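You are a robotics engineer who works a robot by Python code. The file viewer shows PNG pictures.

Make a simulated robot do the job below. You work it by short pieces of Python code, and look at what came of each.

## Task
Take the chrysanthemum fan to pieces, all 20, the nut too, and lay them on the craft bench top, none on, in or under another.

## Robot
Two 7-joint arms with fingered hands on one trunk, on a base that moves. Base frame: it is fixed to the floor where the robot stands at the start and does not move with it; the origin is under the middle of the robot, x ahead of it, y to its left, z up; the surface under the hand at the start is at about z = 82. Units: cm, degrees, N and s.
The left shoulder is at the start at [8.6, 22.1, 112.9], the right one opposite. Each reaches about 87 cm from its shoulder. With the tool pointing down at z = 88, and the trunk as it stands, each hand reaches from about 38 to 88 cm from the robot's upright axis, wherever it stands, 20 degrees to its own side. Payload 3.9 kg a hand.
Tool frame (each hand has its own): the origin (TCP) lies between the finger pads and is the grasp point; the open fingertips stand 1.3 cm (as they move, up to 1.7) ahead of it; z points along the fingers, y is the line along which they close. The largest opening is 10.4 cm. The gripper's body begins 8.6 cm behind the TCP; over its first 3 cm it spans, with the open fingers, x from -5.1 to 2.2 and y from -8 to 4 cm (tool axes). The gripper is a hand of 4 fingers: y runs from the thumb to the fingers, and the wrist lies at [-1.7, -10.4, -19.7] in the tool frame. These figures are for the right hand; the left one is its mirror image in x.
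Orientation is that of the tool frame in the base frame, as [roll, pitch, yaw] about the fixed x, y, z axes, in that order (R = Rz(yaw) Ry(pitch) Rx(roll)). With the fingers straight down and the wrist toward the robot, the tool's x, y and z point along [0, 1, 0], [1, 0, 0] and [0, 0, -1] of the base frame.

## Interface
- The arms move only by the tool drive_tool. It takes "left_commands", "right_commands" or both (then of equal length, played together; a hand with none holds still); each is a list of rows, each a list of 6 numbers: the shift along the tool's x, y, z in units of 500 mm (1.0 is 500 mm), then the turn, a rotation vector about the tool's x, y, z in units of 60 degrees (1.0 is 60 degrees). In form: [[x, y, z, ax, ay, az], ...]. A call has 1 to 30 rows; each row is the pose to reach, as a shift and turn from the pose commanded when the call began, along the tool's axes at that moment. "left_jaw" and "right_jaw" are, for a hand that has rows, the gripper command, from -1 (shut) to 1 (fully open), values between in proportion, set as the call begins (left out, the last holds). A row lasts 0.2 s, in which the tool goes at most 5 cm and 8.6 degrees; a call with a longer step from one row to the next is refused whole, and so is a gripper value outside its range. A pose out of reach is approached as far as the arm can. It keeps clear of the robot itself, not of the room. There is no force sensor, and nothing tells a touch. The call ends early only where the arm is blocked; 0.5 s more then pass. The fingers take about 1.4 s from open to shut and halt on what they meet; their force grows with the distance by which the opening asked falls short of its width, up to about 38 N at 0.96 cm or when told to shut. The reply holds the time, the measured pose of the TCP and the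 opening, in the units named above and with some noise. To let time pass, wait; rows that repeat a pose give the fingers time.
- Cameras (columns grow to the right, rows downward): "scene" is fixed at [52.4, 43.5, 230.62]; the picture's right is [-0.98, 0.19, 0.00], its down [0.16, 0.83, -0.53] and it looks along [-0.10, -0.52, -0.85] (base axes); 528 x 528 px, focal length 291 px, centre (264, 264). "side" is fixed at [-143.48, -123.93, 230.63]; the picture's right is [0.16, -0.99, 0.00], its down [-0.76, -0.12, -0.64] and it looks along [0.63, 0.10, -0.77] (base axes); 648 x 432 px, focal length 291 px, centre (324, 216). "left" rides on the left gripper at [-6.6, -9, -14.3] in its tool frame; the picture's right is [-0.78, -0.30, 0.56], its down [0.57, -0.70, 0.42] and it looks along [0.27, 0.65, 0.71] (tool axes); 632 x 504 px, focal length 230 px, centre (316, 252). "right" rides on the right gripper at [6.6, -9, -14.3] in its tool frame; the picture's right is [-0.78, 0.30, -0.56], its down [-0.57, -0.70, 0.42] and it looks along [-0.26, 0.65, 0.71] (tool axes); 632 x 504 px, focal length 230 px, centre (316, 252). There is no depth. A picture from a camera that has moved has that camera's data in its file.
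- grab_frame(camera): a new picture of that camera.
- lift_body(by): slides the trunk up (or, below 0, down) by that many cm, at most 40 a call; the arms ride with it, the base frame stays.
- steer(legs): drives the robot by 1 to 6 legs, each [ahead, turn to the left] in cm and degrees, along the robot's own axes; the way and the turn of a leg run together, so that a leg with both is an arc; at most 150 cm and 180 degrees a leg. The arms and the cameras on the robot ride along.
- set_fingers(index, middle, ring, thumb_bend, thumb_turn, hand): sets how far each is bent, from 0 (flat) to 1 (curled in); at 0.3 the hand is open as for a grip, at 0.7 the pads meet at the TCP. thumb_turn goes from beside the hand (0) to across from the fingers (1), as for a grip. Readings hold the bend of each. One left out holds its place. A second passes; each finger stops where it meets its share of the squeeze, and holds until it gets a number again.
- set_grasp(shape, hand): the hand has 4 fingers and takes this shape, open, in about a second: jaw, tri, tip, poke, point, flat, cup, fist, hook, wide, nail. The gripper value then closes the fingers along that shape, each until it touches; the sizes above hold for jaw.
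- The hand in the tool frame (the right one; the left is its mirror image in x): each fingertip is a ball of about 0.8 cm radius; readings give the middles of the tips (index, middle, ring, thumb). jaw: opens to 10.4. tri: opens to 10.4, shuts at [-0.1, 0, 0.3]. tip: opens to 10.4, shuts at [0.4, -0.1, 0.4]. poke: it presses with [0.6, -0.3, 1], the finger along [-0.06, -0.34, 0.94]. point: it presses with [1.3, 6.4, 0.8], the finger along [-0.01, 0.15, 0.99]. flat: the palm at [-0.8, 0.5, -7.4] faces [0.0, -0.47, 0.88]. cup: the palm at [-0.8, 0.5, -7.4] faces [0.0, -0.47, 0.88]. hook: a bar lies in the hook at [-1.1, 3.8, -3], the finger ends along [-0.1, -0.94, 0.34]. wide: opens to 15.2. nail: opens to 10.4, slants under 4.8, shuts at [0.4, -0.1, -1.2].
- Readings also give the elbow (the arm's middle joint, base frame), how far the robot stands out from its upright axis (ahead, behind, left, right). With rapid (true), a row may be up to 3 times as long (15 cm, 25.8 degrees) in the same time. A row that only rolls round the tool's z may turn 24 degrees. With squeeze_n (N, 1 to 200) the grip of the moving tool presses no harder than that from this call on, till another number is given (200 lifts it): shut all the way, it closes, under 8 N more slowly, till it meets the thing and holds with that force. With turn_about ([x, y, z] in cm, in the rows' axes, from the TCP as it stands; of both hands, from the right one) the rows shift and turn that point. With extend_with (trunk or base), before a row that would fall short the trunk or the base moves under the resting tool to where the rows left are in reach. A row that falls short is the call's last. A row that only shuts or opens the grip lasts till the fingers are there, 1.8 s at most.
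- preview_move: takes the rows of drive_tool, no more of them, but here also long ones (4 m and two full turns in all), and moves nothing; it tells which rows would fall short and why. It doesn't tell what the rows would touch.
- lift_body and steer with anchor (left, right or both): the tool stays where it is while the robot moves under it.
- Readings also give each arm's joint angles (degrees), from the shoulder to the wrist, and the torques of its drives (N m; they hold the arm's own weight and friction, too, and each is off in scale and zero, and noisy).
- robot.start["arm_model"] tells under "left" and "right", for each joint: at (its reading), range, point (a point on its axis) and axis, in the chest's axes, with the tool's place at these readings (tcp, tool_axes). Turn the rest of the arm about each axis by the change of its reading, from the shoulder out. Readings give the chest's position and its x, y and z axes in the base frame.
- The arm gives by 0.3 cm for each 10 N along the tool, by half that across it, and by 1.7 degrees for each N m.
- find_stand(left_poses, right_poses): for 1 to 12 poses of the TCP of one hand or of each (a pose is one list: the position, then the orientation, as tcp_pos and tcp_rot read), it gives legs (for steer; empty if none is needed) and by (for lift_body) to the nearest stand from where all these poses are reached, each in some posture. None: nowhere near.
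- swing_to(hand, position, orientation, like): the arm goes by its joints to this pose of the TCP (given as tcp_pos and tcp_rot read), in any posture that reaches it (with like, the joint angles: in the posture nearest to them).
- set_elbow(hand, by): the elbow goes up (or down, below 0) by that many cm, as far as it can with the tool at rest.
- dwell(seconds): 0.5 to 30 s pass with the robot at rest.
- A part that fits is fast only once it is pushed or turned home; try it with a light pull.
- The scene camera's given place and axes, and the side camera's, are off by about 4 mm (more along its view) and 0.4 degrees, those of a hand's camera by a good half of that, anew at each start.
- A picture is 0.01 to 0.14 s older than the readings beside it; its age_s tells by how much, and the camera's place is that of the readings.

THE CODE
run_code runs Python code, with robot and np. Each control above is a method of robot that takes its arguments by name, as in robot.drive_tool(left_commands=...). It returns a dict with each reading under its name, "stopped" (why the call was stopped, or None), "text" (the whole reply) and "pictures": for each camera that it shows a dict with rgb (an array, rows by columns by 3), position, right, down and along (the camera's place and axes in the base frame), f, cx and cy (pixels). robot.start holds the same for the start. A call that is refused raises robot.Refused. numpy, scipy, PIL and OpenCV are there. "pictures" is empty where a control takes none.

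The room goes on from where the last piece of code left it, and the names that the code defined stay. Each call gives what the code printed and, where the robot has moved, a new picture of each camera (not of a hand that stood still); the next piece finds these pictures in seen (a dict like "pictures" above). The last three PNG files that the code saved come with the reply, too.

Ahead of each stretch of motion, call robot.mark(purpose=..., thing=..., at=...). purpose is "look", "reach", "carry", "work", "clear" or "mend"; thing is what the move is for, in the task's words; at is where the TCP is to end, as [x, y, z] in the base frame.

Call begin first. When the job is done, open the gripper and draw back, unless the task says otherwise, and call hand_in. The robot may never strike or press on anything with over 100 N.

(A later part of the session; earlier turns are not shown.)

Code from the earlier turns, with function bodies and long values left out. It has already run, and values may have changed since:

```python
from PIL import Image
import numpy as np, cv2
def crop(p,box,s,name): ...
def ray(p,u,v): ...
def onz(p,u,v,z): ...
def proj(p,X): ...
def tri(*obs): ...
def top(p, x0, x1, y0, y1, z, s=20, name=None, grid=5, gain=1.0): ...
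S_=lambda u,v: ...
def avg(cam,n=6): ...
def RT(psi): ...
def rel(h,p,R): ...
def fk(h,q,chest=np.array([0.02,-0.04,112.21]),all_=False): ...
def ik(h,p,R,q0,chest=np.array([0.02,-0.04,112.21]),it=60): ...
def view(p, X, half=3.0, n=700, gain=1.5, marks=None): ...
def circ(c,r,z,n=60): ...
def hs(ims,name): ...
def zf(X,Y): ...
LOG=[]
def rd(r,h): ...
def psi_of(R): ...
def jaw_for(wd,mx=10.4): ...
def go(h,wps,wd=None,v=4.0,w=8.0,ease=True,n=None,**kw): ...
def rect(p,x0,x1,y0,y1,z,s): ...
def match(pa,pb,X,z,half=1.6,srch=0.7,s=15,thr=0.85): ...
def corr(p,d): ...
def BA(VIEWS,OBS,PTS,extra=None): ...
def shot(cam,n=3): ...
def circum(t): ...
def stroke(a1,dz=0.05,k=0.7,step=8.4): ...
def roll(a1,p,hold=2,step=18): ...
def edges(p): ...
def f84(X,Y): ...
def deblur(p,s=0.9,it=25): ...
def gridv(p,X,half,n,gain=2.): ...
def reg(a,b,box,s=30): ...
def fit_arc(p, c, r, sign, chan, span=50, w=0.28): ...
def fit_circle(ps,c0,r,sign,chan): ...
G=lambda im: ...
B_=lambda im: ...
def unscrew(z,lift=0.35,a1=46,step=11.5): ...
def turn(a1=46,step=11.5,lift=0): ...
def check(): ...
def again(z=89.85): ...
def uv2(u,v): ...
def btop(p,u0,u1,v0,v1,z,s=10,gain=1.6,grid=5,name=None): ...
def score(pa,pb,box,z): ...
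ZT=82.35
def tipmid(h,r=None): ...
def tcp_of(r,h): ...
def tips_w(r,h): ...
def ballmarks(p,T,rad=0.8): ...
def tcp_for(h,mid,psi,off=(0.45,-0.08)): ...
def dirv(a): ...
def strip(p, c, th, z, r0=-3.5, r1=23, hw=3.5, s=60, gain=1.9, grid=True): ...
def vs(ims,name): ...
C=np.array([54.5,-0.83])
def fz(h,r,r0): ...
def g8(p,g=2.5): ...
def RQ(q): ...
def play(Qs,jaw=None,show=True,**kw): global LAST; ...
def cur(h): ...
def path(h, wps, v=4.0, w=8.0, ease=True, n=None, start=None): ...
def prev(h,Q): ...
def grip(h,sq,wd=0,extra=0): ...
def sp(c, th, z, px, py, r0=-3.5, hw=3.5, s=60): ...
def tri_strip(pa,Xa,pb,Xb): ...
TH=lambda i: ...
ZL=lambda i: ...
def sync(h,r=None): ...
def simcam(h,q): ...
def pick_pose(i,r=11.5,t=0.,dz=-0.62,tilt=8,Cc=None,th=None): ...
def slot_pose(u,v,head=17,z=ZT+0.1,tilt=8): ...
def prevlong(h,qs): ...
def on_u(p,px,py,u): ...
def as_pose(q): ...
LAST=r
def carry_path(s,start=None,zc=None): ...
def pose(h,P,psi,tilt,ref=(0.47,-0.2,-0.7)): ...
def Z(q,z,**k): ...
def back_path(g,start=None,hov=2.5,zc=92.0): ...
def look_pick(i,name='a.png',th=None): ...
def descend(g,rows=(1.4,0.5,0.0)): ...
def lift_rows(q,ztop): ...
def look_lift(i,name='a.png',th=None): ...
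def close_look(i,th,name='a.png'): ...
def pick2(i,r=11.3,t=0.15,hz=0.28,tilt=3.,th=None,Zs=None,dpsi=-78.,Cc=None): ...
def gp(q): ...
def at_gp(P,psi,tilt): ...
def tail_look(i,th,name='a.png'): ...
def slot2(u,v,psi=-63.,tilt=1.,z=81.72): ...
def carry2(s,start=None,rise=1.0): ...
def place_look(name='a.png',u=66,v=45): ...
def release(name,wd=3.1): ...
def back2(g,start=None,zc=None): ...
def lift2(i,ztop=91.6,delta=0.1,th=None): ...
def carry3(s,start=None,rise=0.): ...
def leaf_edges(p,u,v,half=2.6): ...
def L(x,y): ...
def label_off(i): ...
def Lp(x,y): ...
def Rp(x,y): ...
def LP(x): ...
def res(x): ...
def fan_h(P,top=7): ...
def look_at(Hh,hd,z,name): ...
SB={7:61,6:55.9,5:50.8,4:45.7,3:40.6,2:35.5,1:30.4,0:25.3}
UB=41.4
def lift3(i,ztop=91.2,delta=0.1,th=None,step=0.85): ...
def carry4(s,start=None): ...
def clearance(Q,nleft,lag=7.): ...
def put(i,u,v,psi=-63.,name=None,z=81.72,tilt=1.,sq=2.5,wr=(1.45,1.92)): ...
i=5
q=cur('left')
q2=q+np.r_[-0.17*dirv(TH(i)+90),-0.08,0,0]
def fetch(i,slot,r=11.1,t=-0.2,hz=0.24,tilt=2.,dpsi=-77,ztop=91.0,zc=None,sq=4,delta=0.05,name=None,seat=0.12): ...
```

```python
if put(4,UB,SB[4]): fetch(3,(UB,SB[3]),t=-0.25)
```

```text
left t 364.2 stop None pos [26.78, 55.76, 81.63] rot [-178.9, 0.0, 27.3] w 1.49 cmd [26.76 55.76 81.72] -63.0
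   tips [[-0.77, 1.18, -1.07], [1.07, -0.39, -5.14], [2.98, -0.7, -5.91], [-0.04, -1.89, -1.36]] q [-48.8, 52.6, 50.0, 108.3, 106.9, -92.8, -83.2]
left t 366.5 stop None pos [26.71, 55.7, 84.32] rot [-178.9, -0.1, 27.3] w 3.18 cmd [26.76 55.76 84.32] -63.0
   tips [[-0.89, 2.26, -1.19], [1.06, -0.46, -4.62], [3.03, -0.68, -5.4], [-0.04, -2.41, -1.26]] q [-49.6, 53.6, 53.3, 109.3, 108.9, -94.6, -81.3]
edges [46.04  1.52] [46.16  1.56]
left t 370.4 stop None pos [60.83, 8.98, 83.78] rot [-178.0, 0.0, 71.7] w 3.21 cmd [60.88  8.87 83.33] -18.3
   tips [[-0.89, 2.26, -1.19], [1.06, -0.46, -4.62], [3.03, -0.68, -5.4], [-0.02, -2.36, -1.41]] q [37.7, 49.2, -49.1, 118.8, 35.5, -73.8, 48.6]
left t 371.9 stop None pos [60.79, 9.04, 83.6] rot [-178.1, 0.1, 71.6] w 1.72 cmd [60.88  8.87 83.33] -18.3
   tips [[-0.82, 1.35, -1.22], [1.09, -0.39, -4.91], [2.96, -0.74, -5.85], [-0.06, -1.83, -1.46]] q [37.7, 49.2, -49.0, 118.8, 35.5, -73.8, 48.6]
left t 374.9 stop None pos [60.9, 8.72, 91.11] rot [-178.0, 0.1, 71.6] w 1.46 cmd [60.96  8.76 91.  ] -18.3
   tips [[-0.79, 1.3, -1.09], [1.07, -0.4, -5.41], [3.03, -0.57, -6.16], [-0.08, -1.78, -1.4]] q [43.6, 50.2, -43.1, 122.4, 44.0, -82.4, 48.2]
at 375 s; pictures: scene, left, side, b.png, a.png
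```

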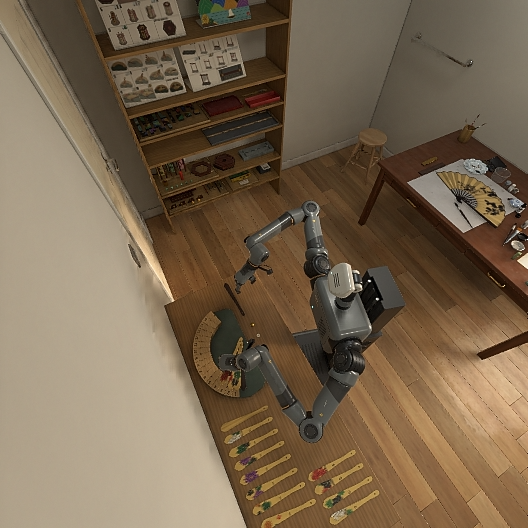

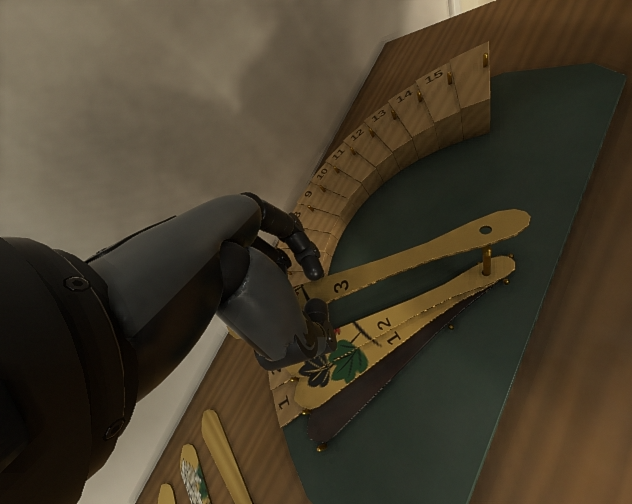

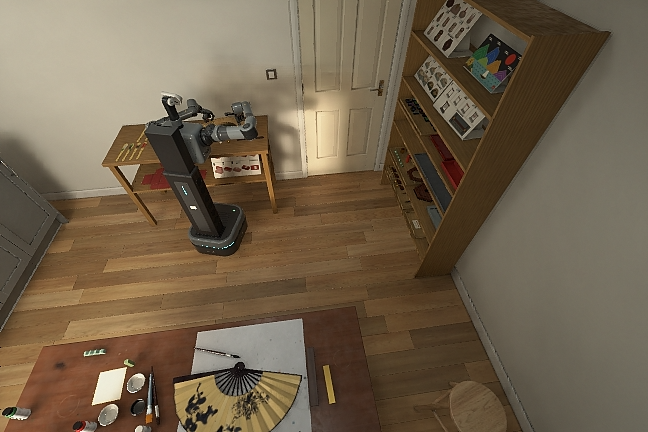

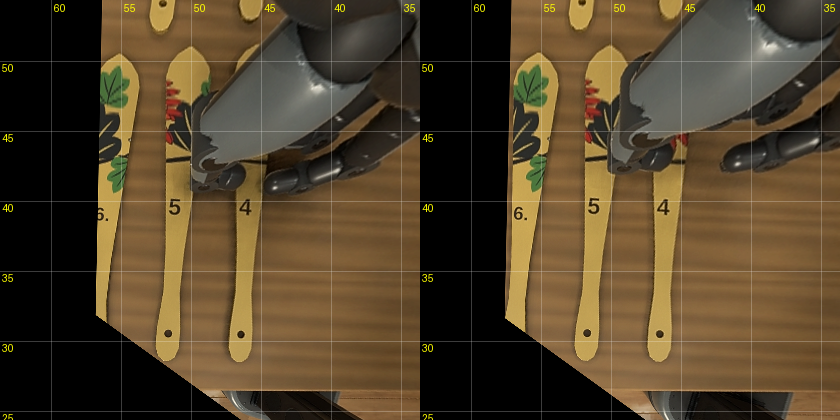

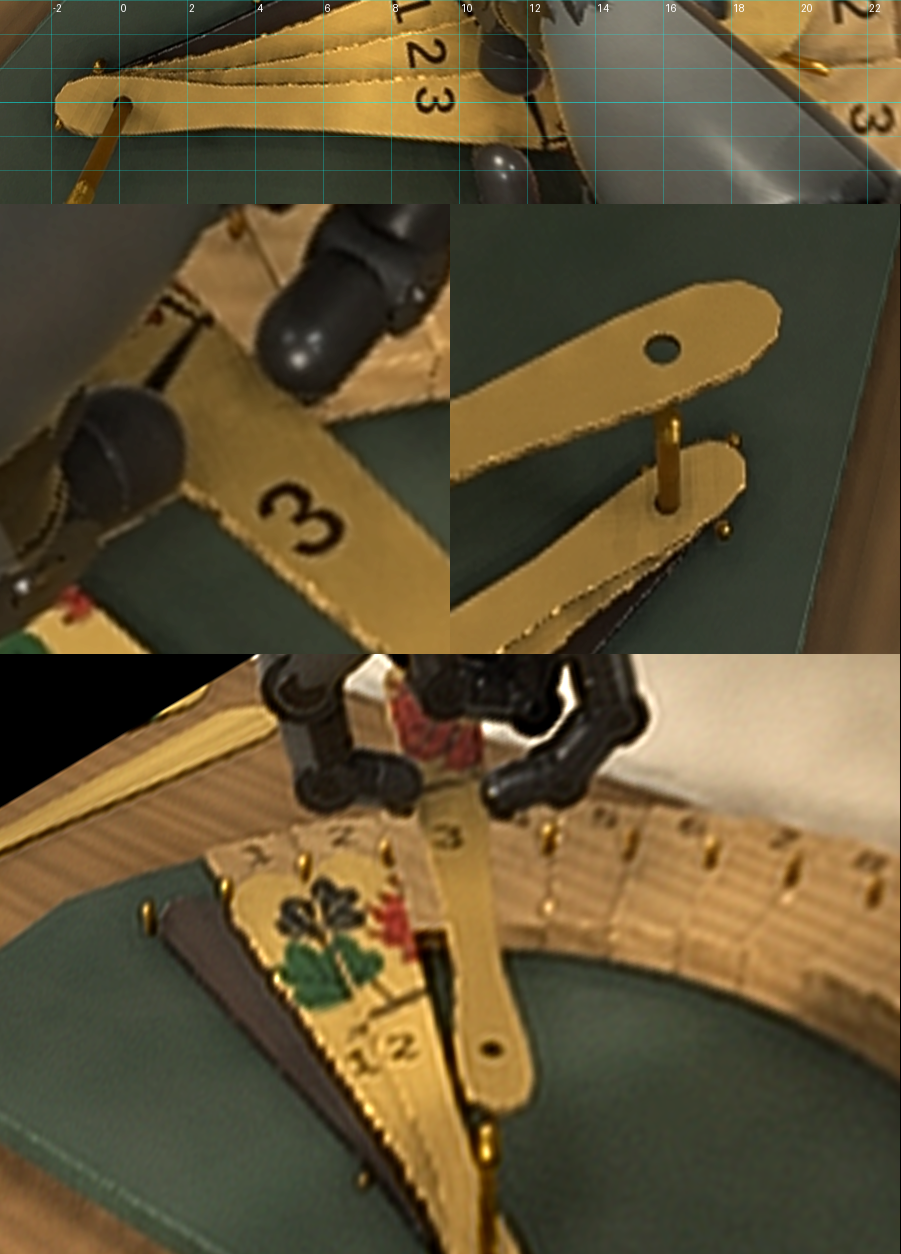

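```python
if put(3,UB,SB[3]): fetch(2,(UB,SB[2]),t=-0.38)
```

```text
left t 378.8 stop None pos [28.08, 50.78, 81.77] rot [-179.2, 0.1, 27.4] w 1.51 cmd [28.25 50.88 81.72] -63.0
   tips [[-0.79, 1.3, -1.09], [1.03, -0.44, -5.09], [3.0, -0.71, -5.89], [-0.08, -1.78, -1.4]] q [-49.7, 49.6, 48.4, 118.5, 105.1, -89.5, -76.5]
left t 381.1 stop None pos [28.14, 50.74, 84.19] rot [-179.1, 0.1, 27.3] w 3.07 cmd [28.25 50.88 84.32] -63.0
   tips [[-0.89, 2.23, -1.19], [1.12, -0.43, -4.64], [3.02, -0.67, -5.36], [-0.05, -2.43, -1.35]] q [-50.1, 50.2, 52.3, 119.7, 107.4, -91.9, -74.3]
edges [40.78  1.6 ] [40.95  1.62]
Traceback (most recent call last):
  File "code136", line 1, in <module>
    if put(3,UB,SB[3]): fetch(2,(UB,SB[2]),t=-0.38)
                        ~~~~~^^^^^^^^^^^^^^^^^^^^^^
  File "code134", line 3, in fetch
    g=pick2(i,r=r,t=t,hz=hz,tilt=tilt,dpsi=dpsi);Q=back2(g,zc=zc or g[2]+4.8);tx=prev('left',Q);assert 'every row' in tx,tx
                                                                                                       ^^^^^^^^^^^^^^^^^
AssertionError: left hand would fall short: row 12, 13, 14, 15, 16 (row 12: joint 1, 2 at its end (1 is at the shoulder); short by 2.0 cm and 2.0 degrees; another posture of the arm reaches the last pose; with extend_with the robot looks for a place from which the rows are in reach)
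left fingertips at the last pose, as now bent (base frame): [[61.6, 8.4, 84.1], [59.4, 10.8, 87.7], [59.5, 12.7, 88.5], [57.1, 10.1, 84.5]]
at 381 s; pictures: scene, left, side, b.png
```

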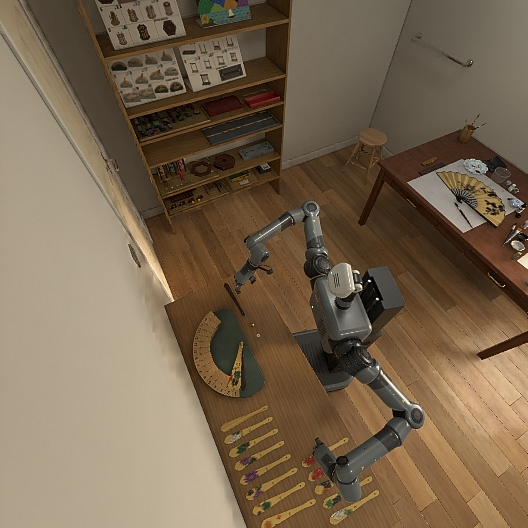

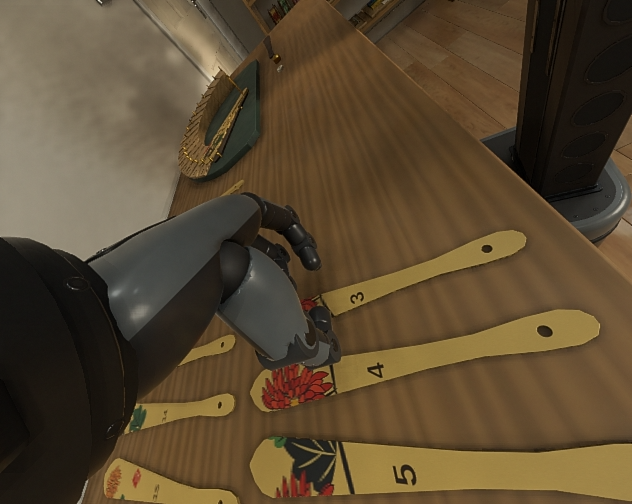

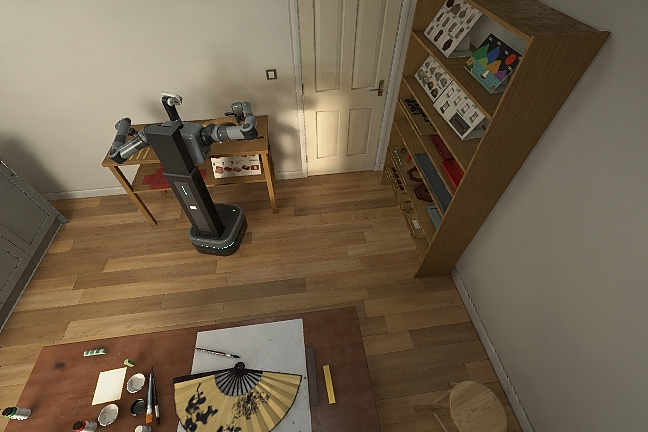

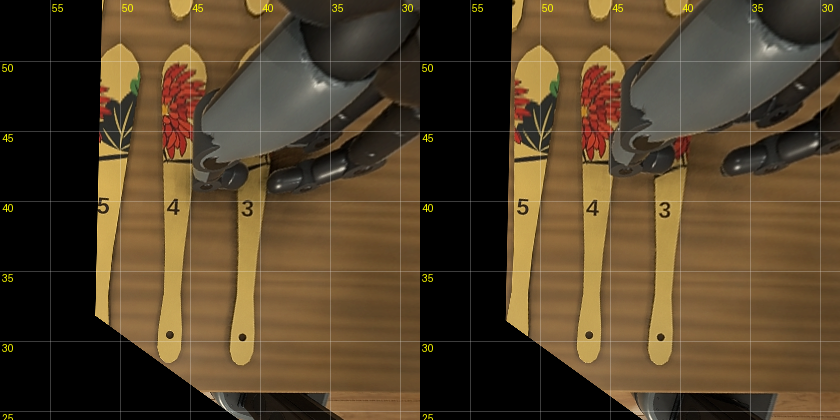

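```python
def back2(g,start=None,zc=None,bow=0.,lagp=1.):
    q=cur('left') if start is None else np.array(start,float)
    d=g[:2]-q[:2];L=np.linalg.norm(d);zc=zc or 91.0;n=np.array([-d[1],d[0]])/L
    def at(f,z,fp=None,v=4.7):
        fp=f**lagp if fp is None else fp;P=q[:2]+d*f+n*bow*np.sin(np.pi*f)
        return (P[0],P[1],z,q[3]+(g[3]-q[3])*fp,q[4]+(g[4]-q[4])*fp,v)
    w=[at(min(0.35,16/L),min(zc-1.0,q[2]+5)),at(max(0.6,1-13/L),zc),at(1-1.5/L,g[2]+3.4,1.0,4.0),at(1,g[2]+1.6,1,1.6),at(1,g[2]+0.4,1,1.1),at(1,g[2],1,0.6)]
    return path('left',w,w=7.5,start=q)
g=pick2(2,r=11.1,t=-0.38,hz=0.24,tilt=2.,dpsi=-77)
for bow in(0,2,4,7):
    for lagp in(1,1.4):
        Q=back2(g,zc=g[2]+4.8,bow=bow,lagp=lagp);print(bow,lagp,len(Q),prev('left',Q).split('\n')[0][:110])
print([(j['at'],j['range']) for j in robot.start['arm_model']['left']['joints']] if 'joints' in robot.start['arm_model']['left'] else robot.start['arm_model']['left'])
```

```text
0 1 16 left hand would fall short: row 12, 13, 14, 15, 16 (row 12: joint 1, 2 at its end (1 is at the shoulder); shor
0 1.4 16 every row is in reach
2 1 16 every row is in reach
2 1.4 16 every row is in reach
4 1 16 every row is in reach
4 1.4 16 every row is in reach
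7 1 16 every row is in reach
7 1.4 16 every row is in reach
{'at': [49.04, 68.93, -10.17, 125.3, 70.72, -104.58, 50.32], 'range': [[-66.0, 170.0], [-23.0, 147.0], [-147.0, 147.0], [2.0, 144.0], [-164.0, 164.0], [-115.0, 115.0], [-172.0, 172.0]], 'point': [[6.98, 15.35, 0.01], [8.53, 22.09, 0.68], [12.59, 29.64, -0.67], [24.29, 46.37, -2.06], [30.44, 39.84, 4.83], [42.15, 26.5, 20.94], [45.46, 26.5, 16.55]], 'axis': [[0.0001, -0.9553, -0.2955], [0.6554, -0.2232, 0.7215], [-0.4676, -0.8701, 0.1557], [0.468, -0.3931, -0.7915], [-0.3418, 0.7454, -0.5723], [-0.6148, -0.638, -0.4638], [-0.6019, -0.0005, 0.7986]], 'slides': [False, False, False, False, False, False, False], 'tcp': [52.59, 24.83, 1.29], 'tool_axes': [[0.0003, 1.0, 0.0009], [1.0, -0.0003, 0.0001], [0.0001, 0.0009, -1.0]]}
at 381 s; pictures: scene, side
```

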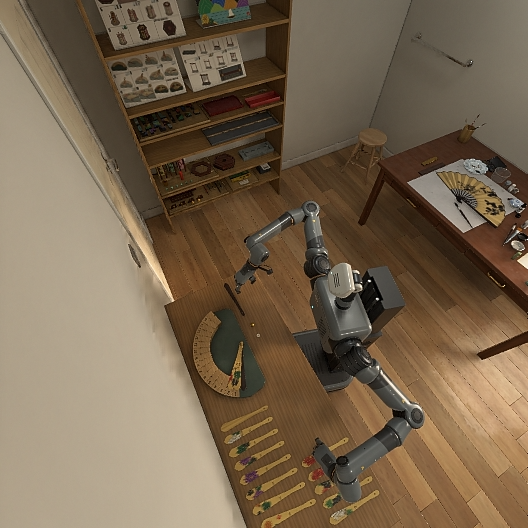

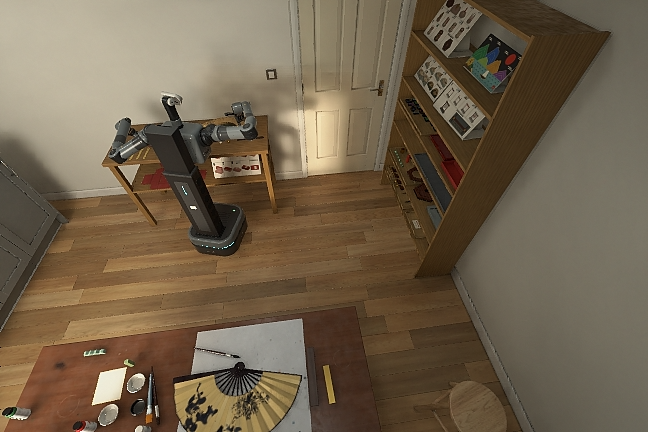

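```python
back2.__defaults__=(None,None,4.,1.3)
fetch(2,(UB,SB[2]),t=-0.38);print(LAST['left_elbow'])
```

```text
left t 384.7 stop None pos [59.43, 9.65, 83.44] rot [-178.1, 0.2, 80.2] w 3.11 cmd [59.5   9.65 83.08] -9.8
   tips [[-0.89, 2.23, -1.19], [1.12, -0.43, -4.64], [3.02, -0.67, -5.36], [0.04, -2.45, -1.5]] q [34.3, 47.9, -48.5, 121.6, 29.2, -79.4, 56.9]
left t 386.2 stop None pos [59.43, 9.61, 83.57] rot [-178.2, 0.2, 80.2] w 1.5 cmd [59.5   9.65 83.08] -9.8
   tips [[-0.76, 1.2, -1.2], [1.03, -0.45, -5.09], [2.94, -0.73, -5.93], [0.03, -1.9, -1.31]] q [34.4, 47.9, -48.4, 121.7, 29.2, -79.4, 56.9]
left t 389.2 stop None pos [59.6, 9.58, 91.07] rot [-178.0, 0.1, 80.0] w 1.35 cmd [59.59  9.56 91.  ] -9.8
   tips [[-0.78, 1.21, -1.07], [1.16, -0.38, -5.33], [2.98, -0.62, -5.98], [0.03, -1.9, -1.31]] q [40.5, 48.4, -41.9, 125.2, 38.1, -88.5, 55.8]
[31.48, 40.24, 98.57]
at 389 s; pictures: scene, left, side, a.png
```

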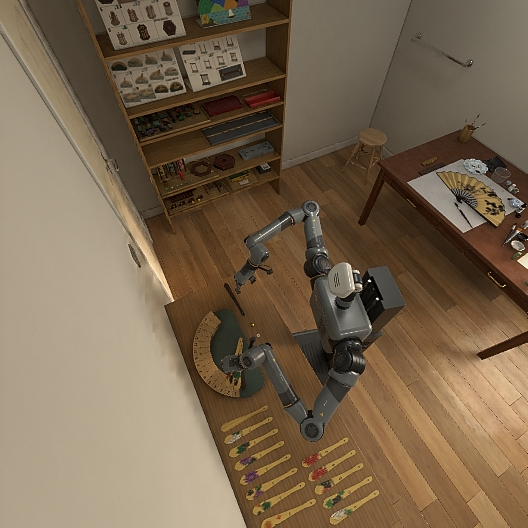

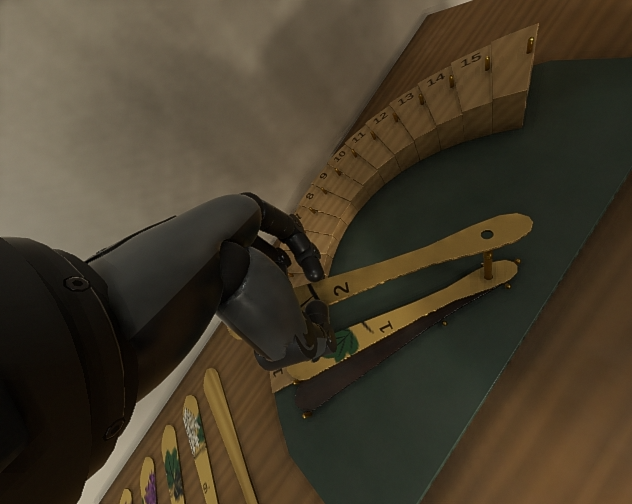

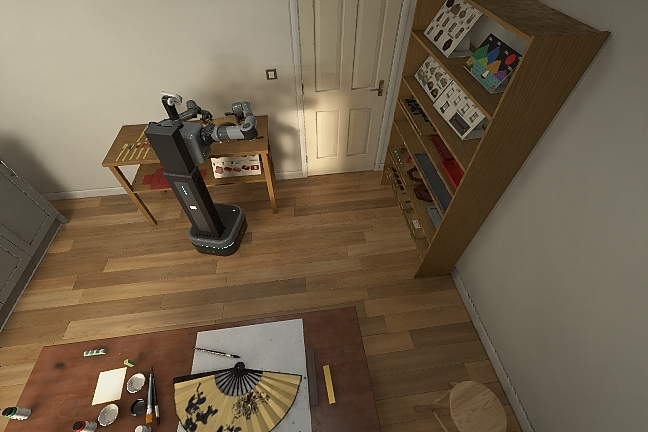

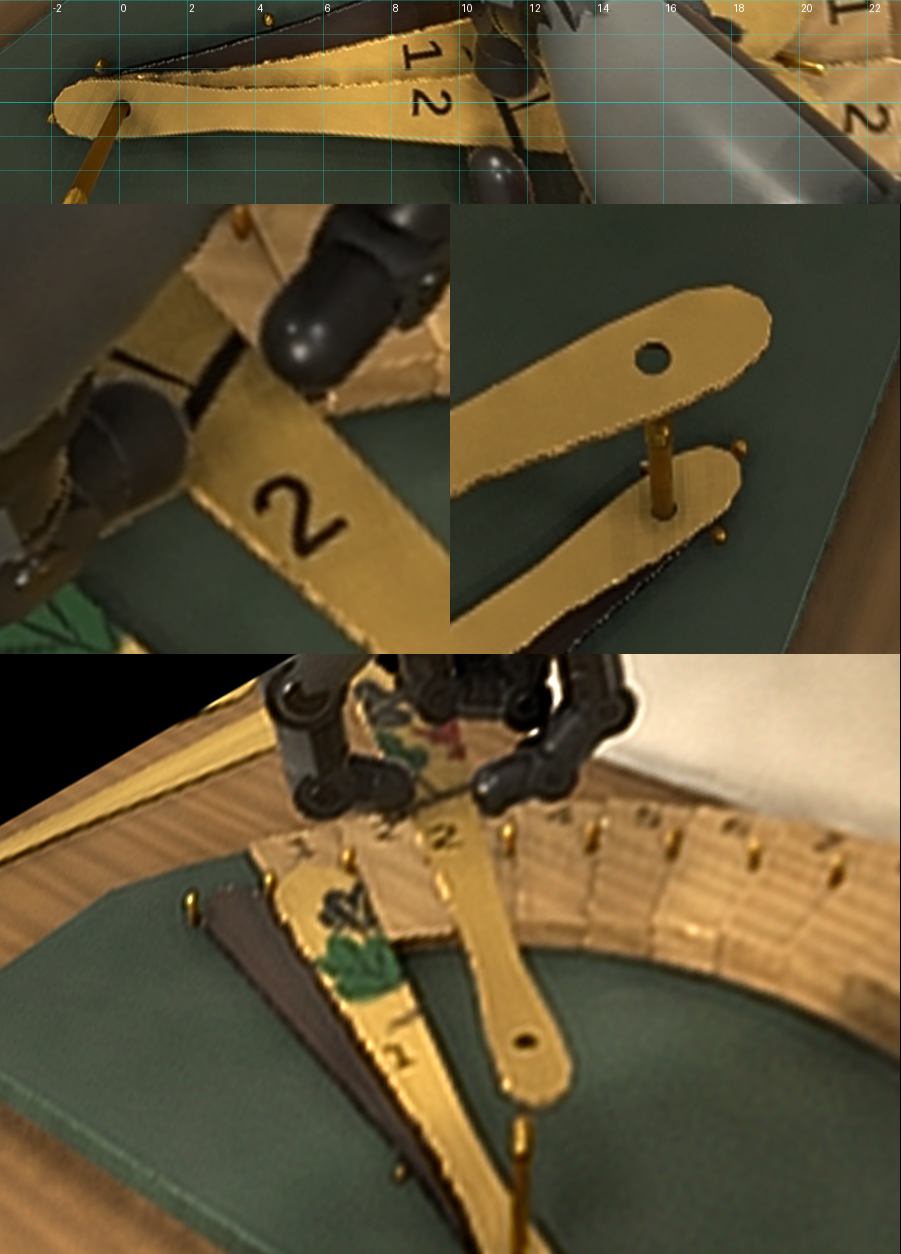

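```python
print([r['left_elbow'] for r in LOG[-3:]])
if put(2,UB,SB[2]): fetch(1,(UB,SB[1]),t=-0.45,tilt=1.5)
print([r['left_elbow'] for r in LOG[-5:]])
```

```text
[[29.37, 40.3, 96.69], [29.37, 40.3, 96.69], [31.48, 40.24, 98.57]]
left t 393.4 stop None pos [29.66, 46.02, 81.82] rot [-179.0, 0.2, 26.9] w 1.36 cmd [29.74 46.   81.72] -63.0
   tips [[-0.8, 1.31, -1.19], [1.09, -0.39, -5.09], [2.99, -0.67, -5.91], [-0.07, -1.83, -1.28]] q [-39.5, 38.0, 46.3, 127.7, 94.8, -98.6, -68.1]
left t 395.7 stop None pos [29.63, 46.02, 84.39] rot [-178.8, 0.2, 27.0] w 3.2 cmd [29.74 46.   84.32] -63.0
   tips [[-0.94, 2.29, -1.14], [1.05, -0.43, -4.58], [2.98, -0.69, -5.47], [-0.02, -2.52, -1.28]] q [-42.1, 41.8, 49.7, 128.9, 100.0, -97.5, -65.8]
edges [35.82  1.6 ] [35.91  1.62]
left t 399.3 stop None pos [57.88, 10.18, 83.16] rot [-178.4, 0.0, 88.8] w 3.23 cmd [57.97 10.26 82.86] -1.3
   tips [[-0.94, 2.29, -1.14], [1.05, -0.43, -4.58], [2.98, -0.69, -5.47], [-0.05, -2.38, -1.38]] q [26.5, 39.2, -42.9, 123.0, 18.5, -89.2, 58.2]
left t 400.8 stop None pos [57.83, 10.19, 83.32] rot [-178.5, 0.1, 88.7] w 1.66 cmd [57.97 10.26 82.86] -1.3
   tips [[-0.82, 1.26, -1.25], [1.11, -0.37, -5.11], [3.02, -0.62, -5.83], [-0.18, -1.88, -1.38]] q [26.4, 39.3, -42.9, 123.3, 18.4, -89.2, 58.2]
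left t 403.8 stop None pos [57.99, 10.12, 90.92] rot [-178.2, 0.1, 88.7] w 1.34 cmd [58.07 10.18 91.  ] -1.3
   tips [[-0.81, 1.33, -1.1], [1.05, -0.32, -5.28], [3.01, -0.62, -6.12], [-0.01, -1.77, -1.28]] q [33.5, 37.9, -36.4, 127.0, 26.1, -100.4, 56.6]
[[-4.32, 40.26, 94.96], [-4.88, 41.43, 97.17], [27.53, 37.9, 91.78], [27.03, 38.12, 91.93], [30.44, 36.82, 93.64]]
at 404 s; pictures: scene, left, side, b.png, a.png
```

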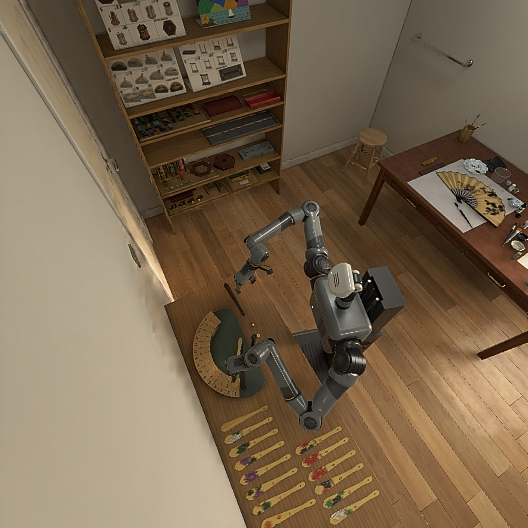

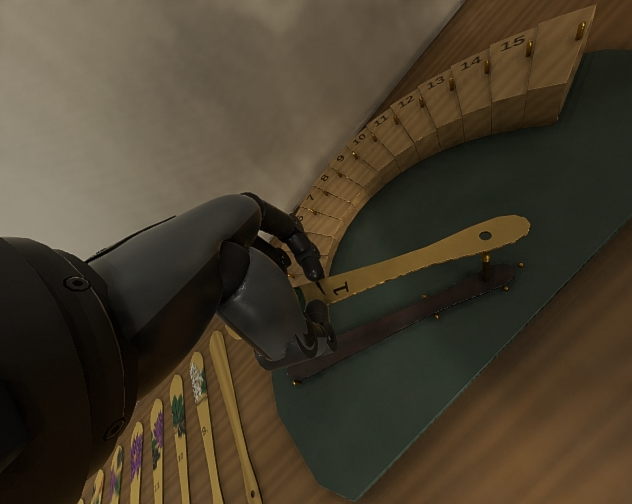

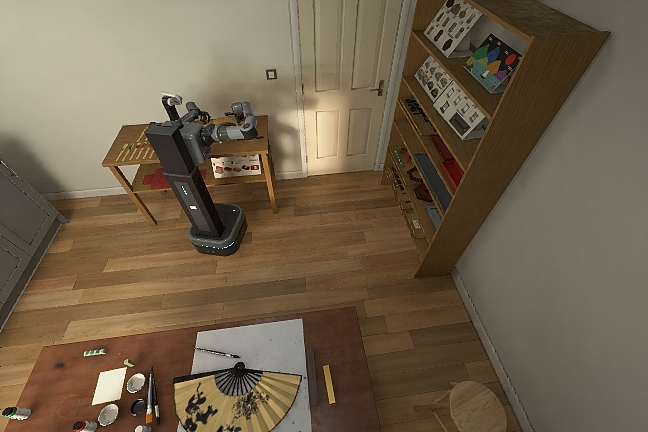

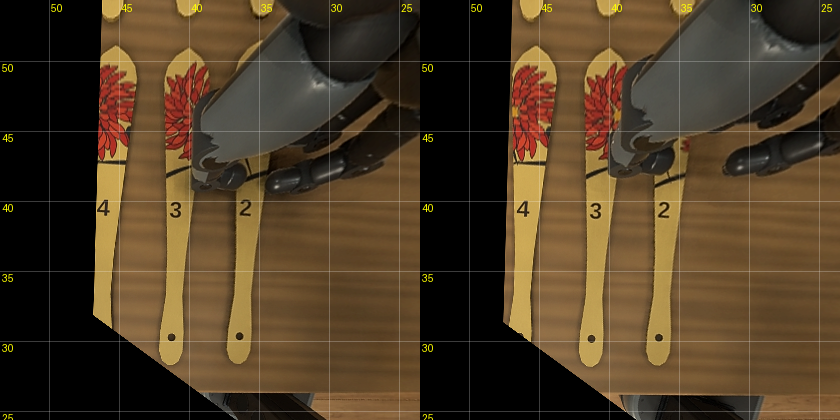

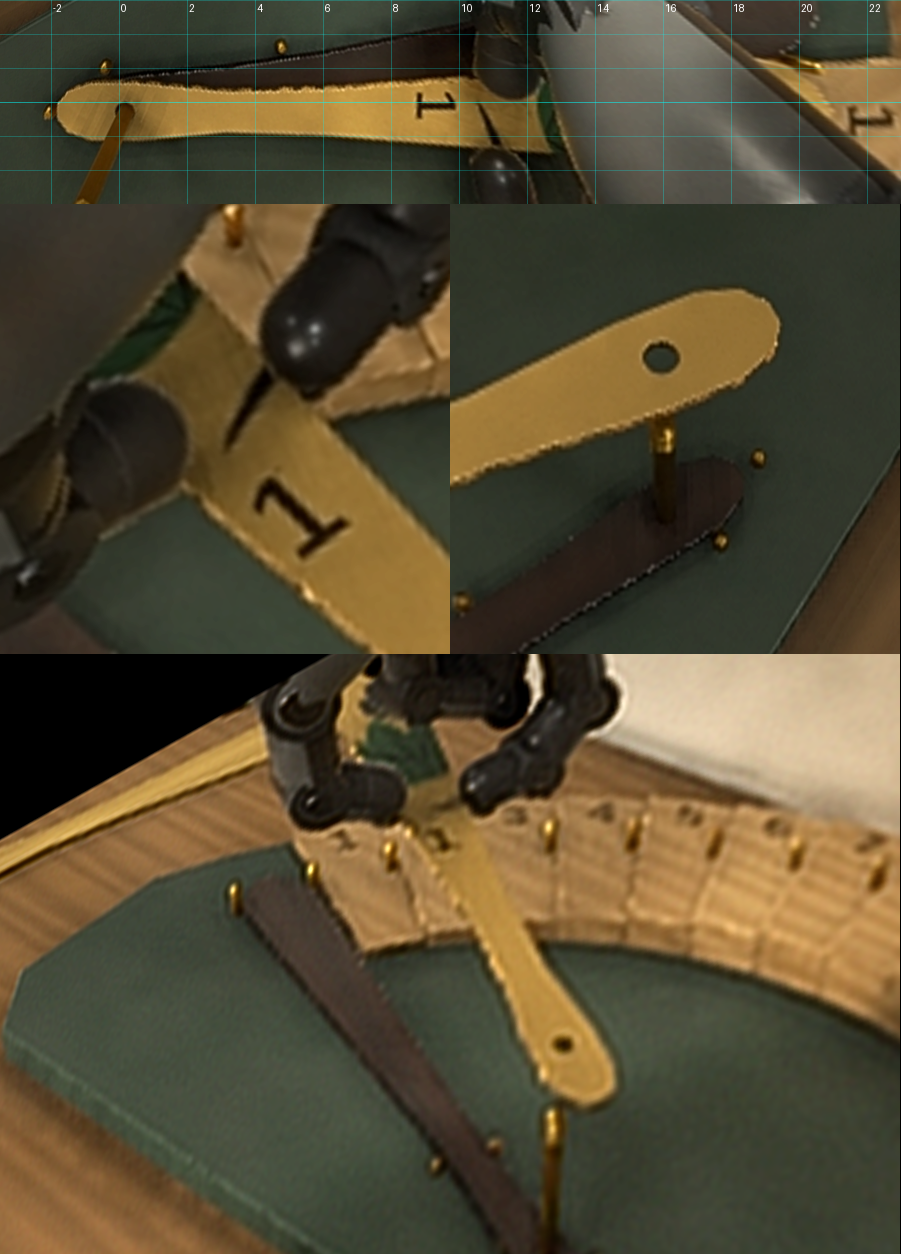

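```python
p=shot('left',12);pr=shot('right',12);prd=deblur(pr)
def gam(im,g=0.6): return (255*(np.asarray(im)/255.)**g).astype(np.uint8)
a=gam(view(p,np.r_[C,85.0],2.6,650,gain=2.2)['rgb'],0.8);b=gam(view(prd,np.r_[C,85.5],4.2,650,gain=1.6)['rgb'],0.7)
s=gam(strip(p,C,TH(0),84.0,s=49,gain=2.4,hw=3.0),0.8)
Wp=np.r_[uv2(42,-18.5),82.5]
c=view(prd,Wp,2.0,430,gain=1.1)['rgb'];d=view(prd,np.r_[uv2(42,-24.5),82.8],2.0,430,gain=1.2)['rgb']
vs([Image.fromarray(np.hstack([a,b])),Image.fromarray(s),Image.fromarray(np.hstack([c,d]))],'a.png')
```

```text
at 404 s; pictures: a.png
```

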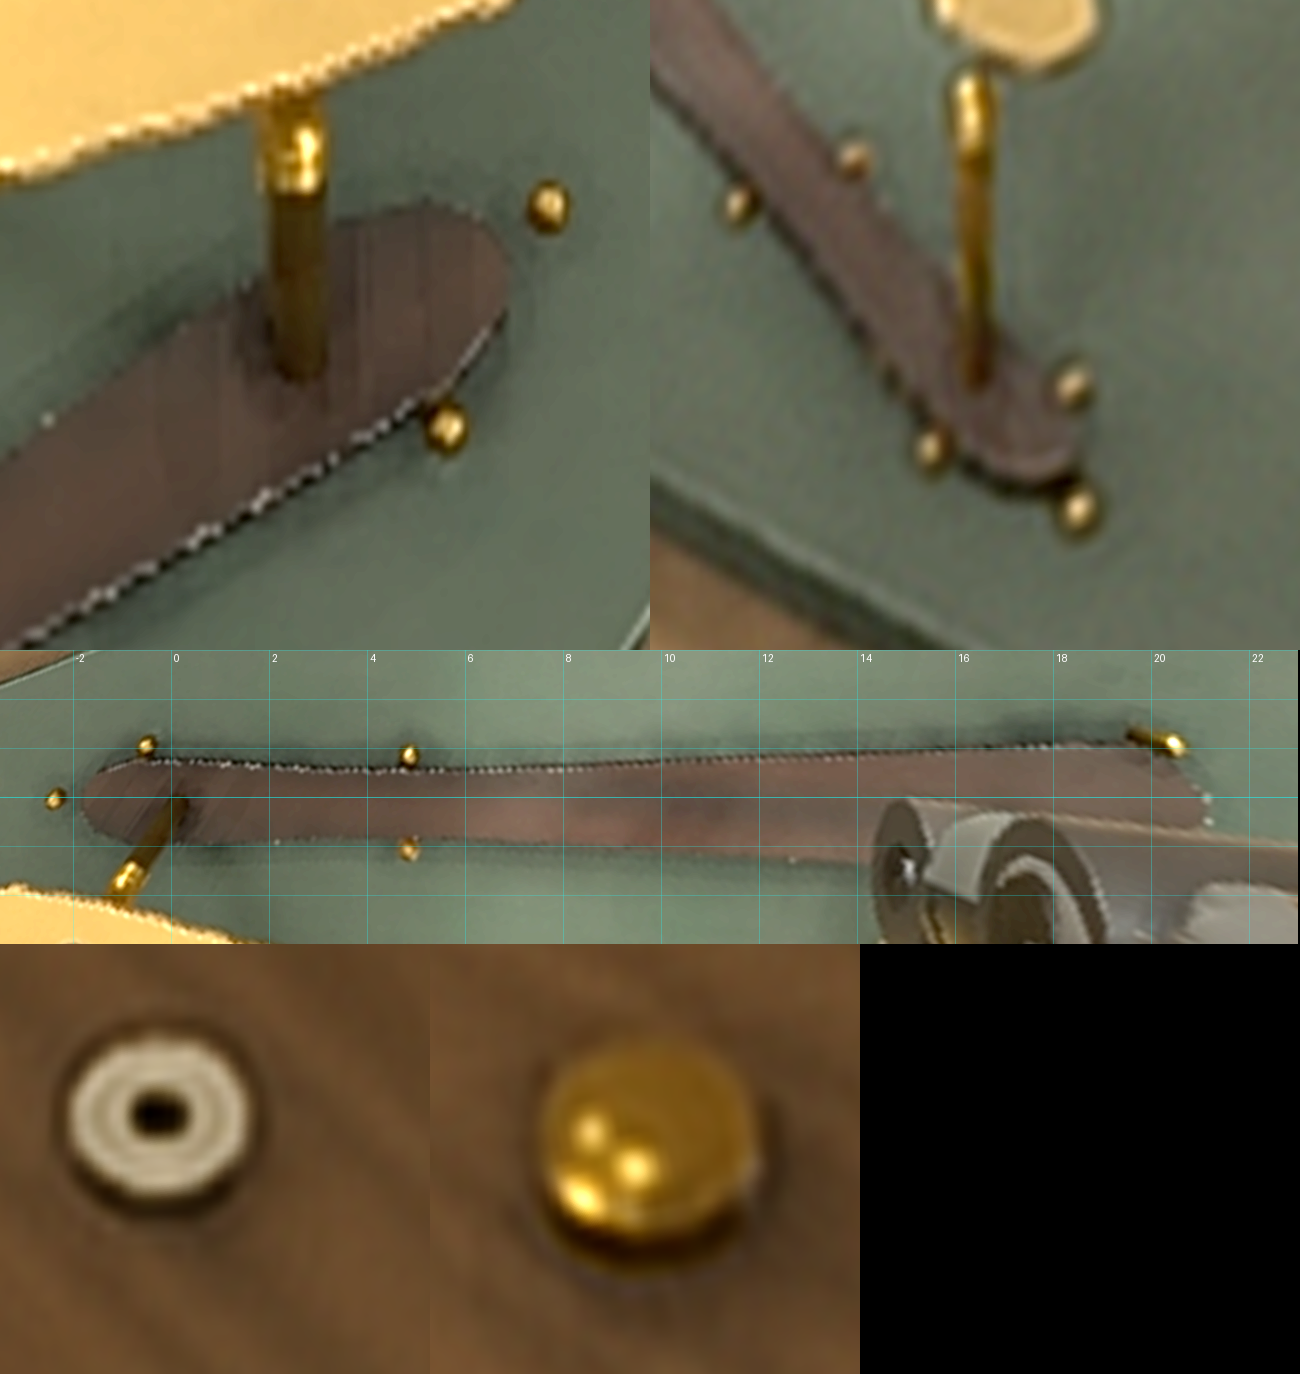

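```python
robot.mark(purpose='carry',thing='leaf 1',at=[float(x) for x in slot2(UB,SB[1])[:3]])
r=robot.set_elbow(hand='left',by=9);LAST=r;LOG.append(r);rd(r,'left');print(r['left_elbow'],r['stopped'])
if r['left_gripper_width']>1.2:
    print(put(1,UB,SB[1]));print([r['left_elbow'] for r in LOG[-2:]])
```

```text
left t 405.0 stop None pos [58.01, 10.15, 90.89] rot [-178.2, 0.0, 88.7] w 1.34 cmd [58.07 10.18 91.  ] -1.3
   tips [[-0.81, 1.33, -1.1], [1.05, -0.32, -5.28], [3.01, -0.62, -6.12], [-0.01, -1.77, -1.28]] q [46.5, 56.3, -50.7, 129.8, 39.2, -88.7, 71.8]
[32.19, 42.16, 103.03] None
Traceback (most recent call last):
  File "code141", line 4, in <module>
    print(put(1,UB,SB[1]));print([r['left_elbow'] for r in LOG[-2:]])
          ~~~^^^^^^^^^^^^
  File "code131", line 24, in put
    s=slot2(u,v,psi,tilt,z);Q=carry4(s);tx=prev('left',Q);assert 'every row' in tx,tx
                                                                 ^^^^^^^^^^^^^^^^^
AssertionError: left hand would fall short: row 7, 8, 9, 10, 11, 12, 13, 14, 15 (row 7: joint 4, 6 at its end (1 is at the shoulder); short by 2.9 cm and 4.0 degrees; another posture of the arm reaches the last pose; with extend_with the robot looks for a place from which the rows are in reach)
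left fingertips at the last pose, as now bent (base frame): [[31.0, 39.6, 82.8], [32.0, 41.8, 87.0], [33.6, 42.9, 87.8], [30.3, 42.7, 83.1]]
at 405 s; pictures: scene, side
```

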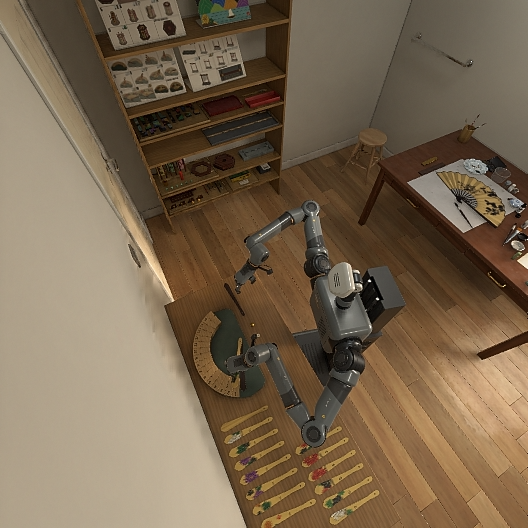

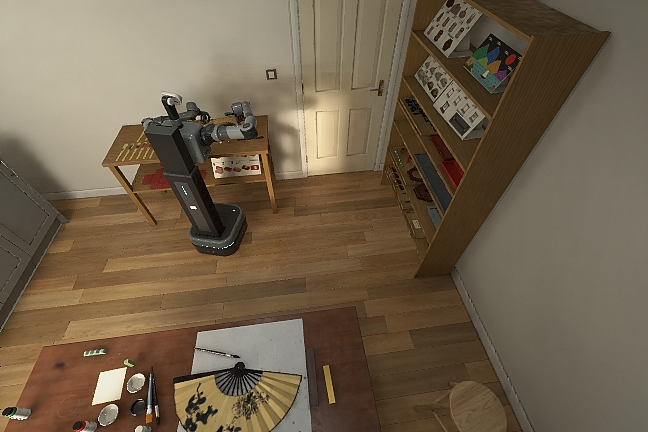

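```python
def carry4(s,start=None,bow=0.,lead=1.):
    q=cur('left') if start is None else np.array(start,float)
    d=s[:2]-q[:2];L=np.linalg.norm(d);n=np.array([d[1],-d[0]])/L
    def at(f,z,fp=None,v=4.6):
        fp=1-(1-f)**lead if fp is None else fp;P=q[:2]+d*f+n*bow*np.sin(np.pi*f)
        return (P[0],P[1],z,q[3]+(s[3]-q[3])*fp,q[4]+(s[4]-q[4])*fp,v)
    w=[at(3.5/L,q[2]+0.1,0.05,2.8),at(16/L,87.8),at(min(30,L-8)/L,85.3),at(1-1.5/L,s[2]+2.4,1.0),at(1,s[2]+0.7,1,1.7),at(1,s[2],1,0.8)]
    return path('left',w,w=7.5,start=q)
s=slot2(UB,SB[1])
for bow in(0,3,5,8):
    for lead in(1,1.4,1.8):
        Q=carry4(s,bow=bow,lead=lead);print(bow,lead,len(Q),prev('left',Q).split('\n')[0][:100],clearance(np.r_[[cur('left')],Q],0)[0])
```

```text
0 1 15 left hand would fall short: row 7, 8, 9, 10, 11, 12, 13, 14, 15 (row 7: joint 4, 6 at its end (1 is  0.64
0 1.4 15 left hand would fall short: row 8, 9, 10, 11, 12, 13, 14 (row 8: joint 4, 6 at its end (1 is at the  0.63
0 1.8 16 left hand would fall short: row 10 (row 10: joint 4, 6 at its end (1 is at the shoulder); short by 4 0.63
3 1 15 every row is in reach 0.63
3 1.4 15 every row is in reach 0.63
3 1.8 16 every row is in reach 0.62
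5 1 15 every row is in reach 0.63
5 1.4 15 every row is in reach 0.62
5 1.8 16 every row is in reach 0.62
8 1 15 every row is in reach 0.63
8 1.4 16 every row is in reach 0.62
8 1.8 16 every row is in reach 0.62
at 405 s; pictures: scene, side
```

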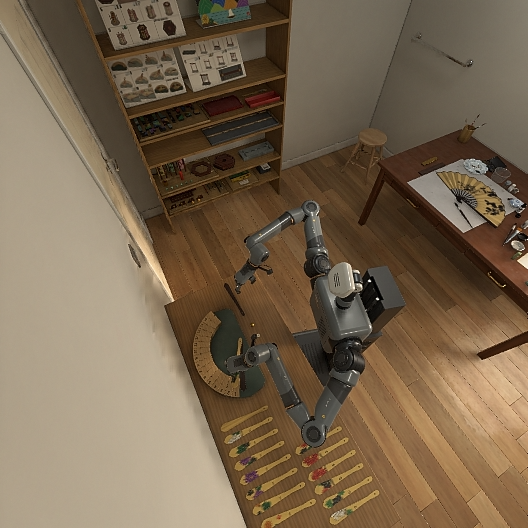

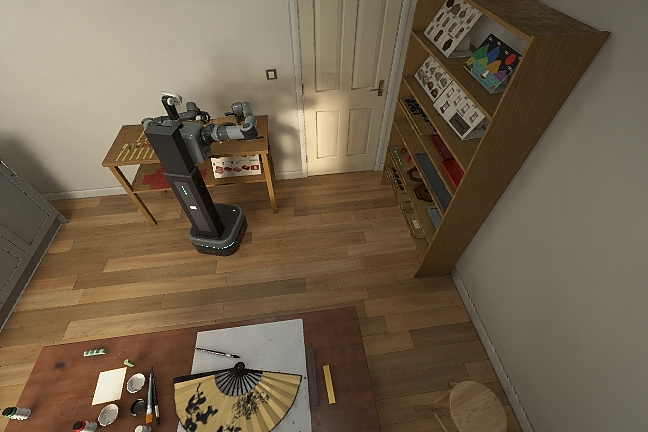

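```python
carry4.__defaults__=(None,5.,1.2)
print(put(1,UB,SB[1]));print([r['left_elbow'] for r in LOG[-2:]])
pr=shot('right',8);ps=shot('scene',4)
btop(ps,20,85,-60,76,ZT,s=9,gain=1.4,name='a.png')
```

```text
left t 408.5 stop None pos [31.13, 41.08, 81.85] rot [-179.0, 0.2, 27.1] w 1.39 cmd [31.23 41.13 81.72] -63.0
   tips [[-0.8, 1.15, -1.08], [1.02, -0.47, -5.11], [3.01, -0.58, -5.85], [-0.01, -1.77, -1.28]] q [45.6, 135.6, -85.7, 132.2, 155.1, -40.1, -99.0]
left t 410.8 stop None pos [30.95, 41.06, 84.41] rot [-178.9, 0.0, 27.1] w 3.14 cmd [31.23 41.13 84.32] -63.0
   tips [[-0.86, 2.12, -1.17], [1.07, -0.4, -4.6], [2.97, -0.68, -5.37], [-0.01, -2.36, -1.34]] q [46.8, 140.1, -83.3, 133.7, 155.9, -43.8, -97.3]
edges [30.85  1.58] [30.97  1.58]
True
[[5.6, 45.4, 127.54], [4.02, 44.05, 128.83]]
at 411 s; pictures: scene, left, side, b.png, a.png
```

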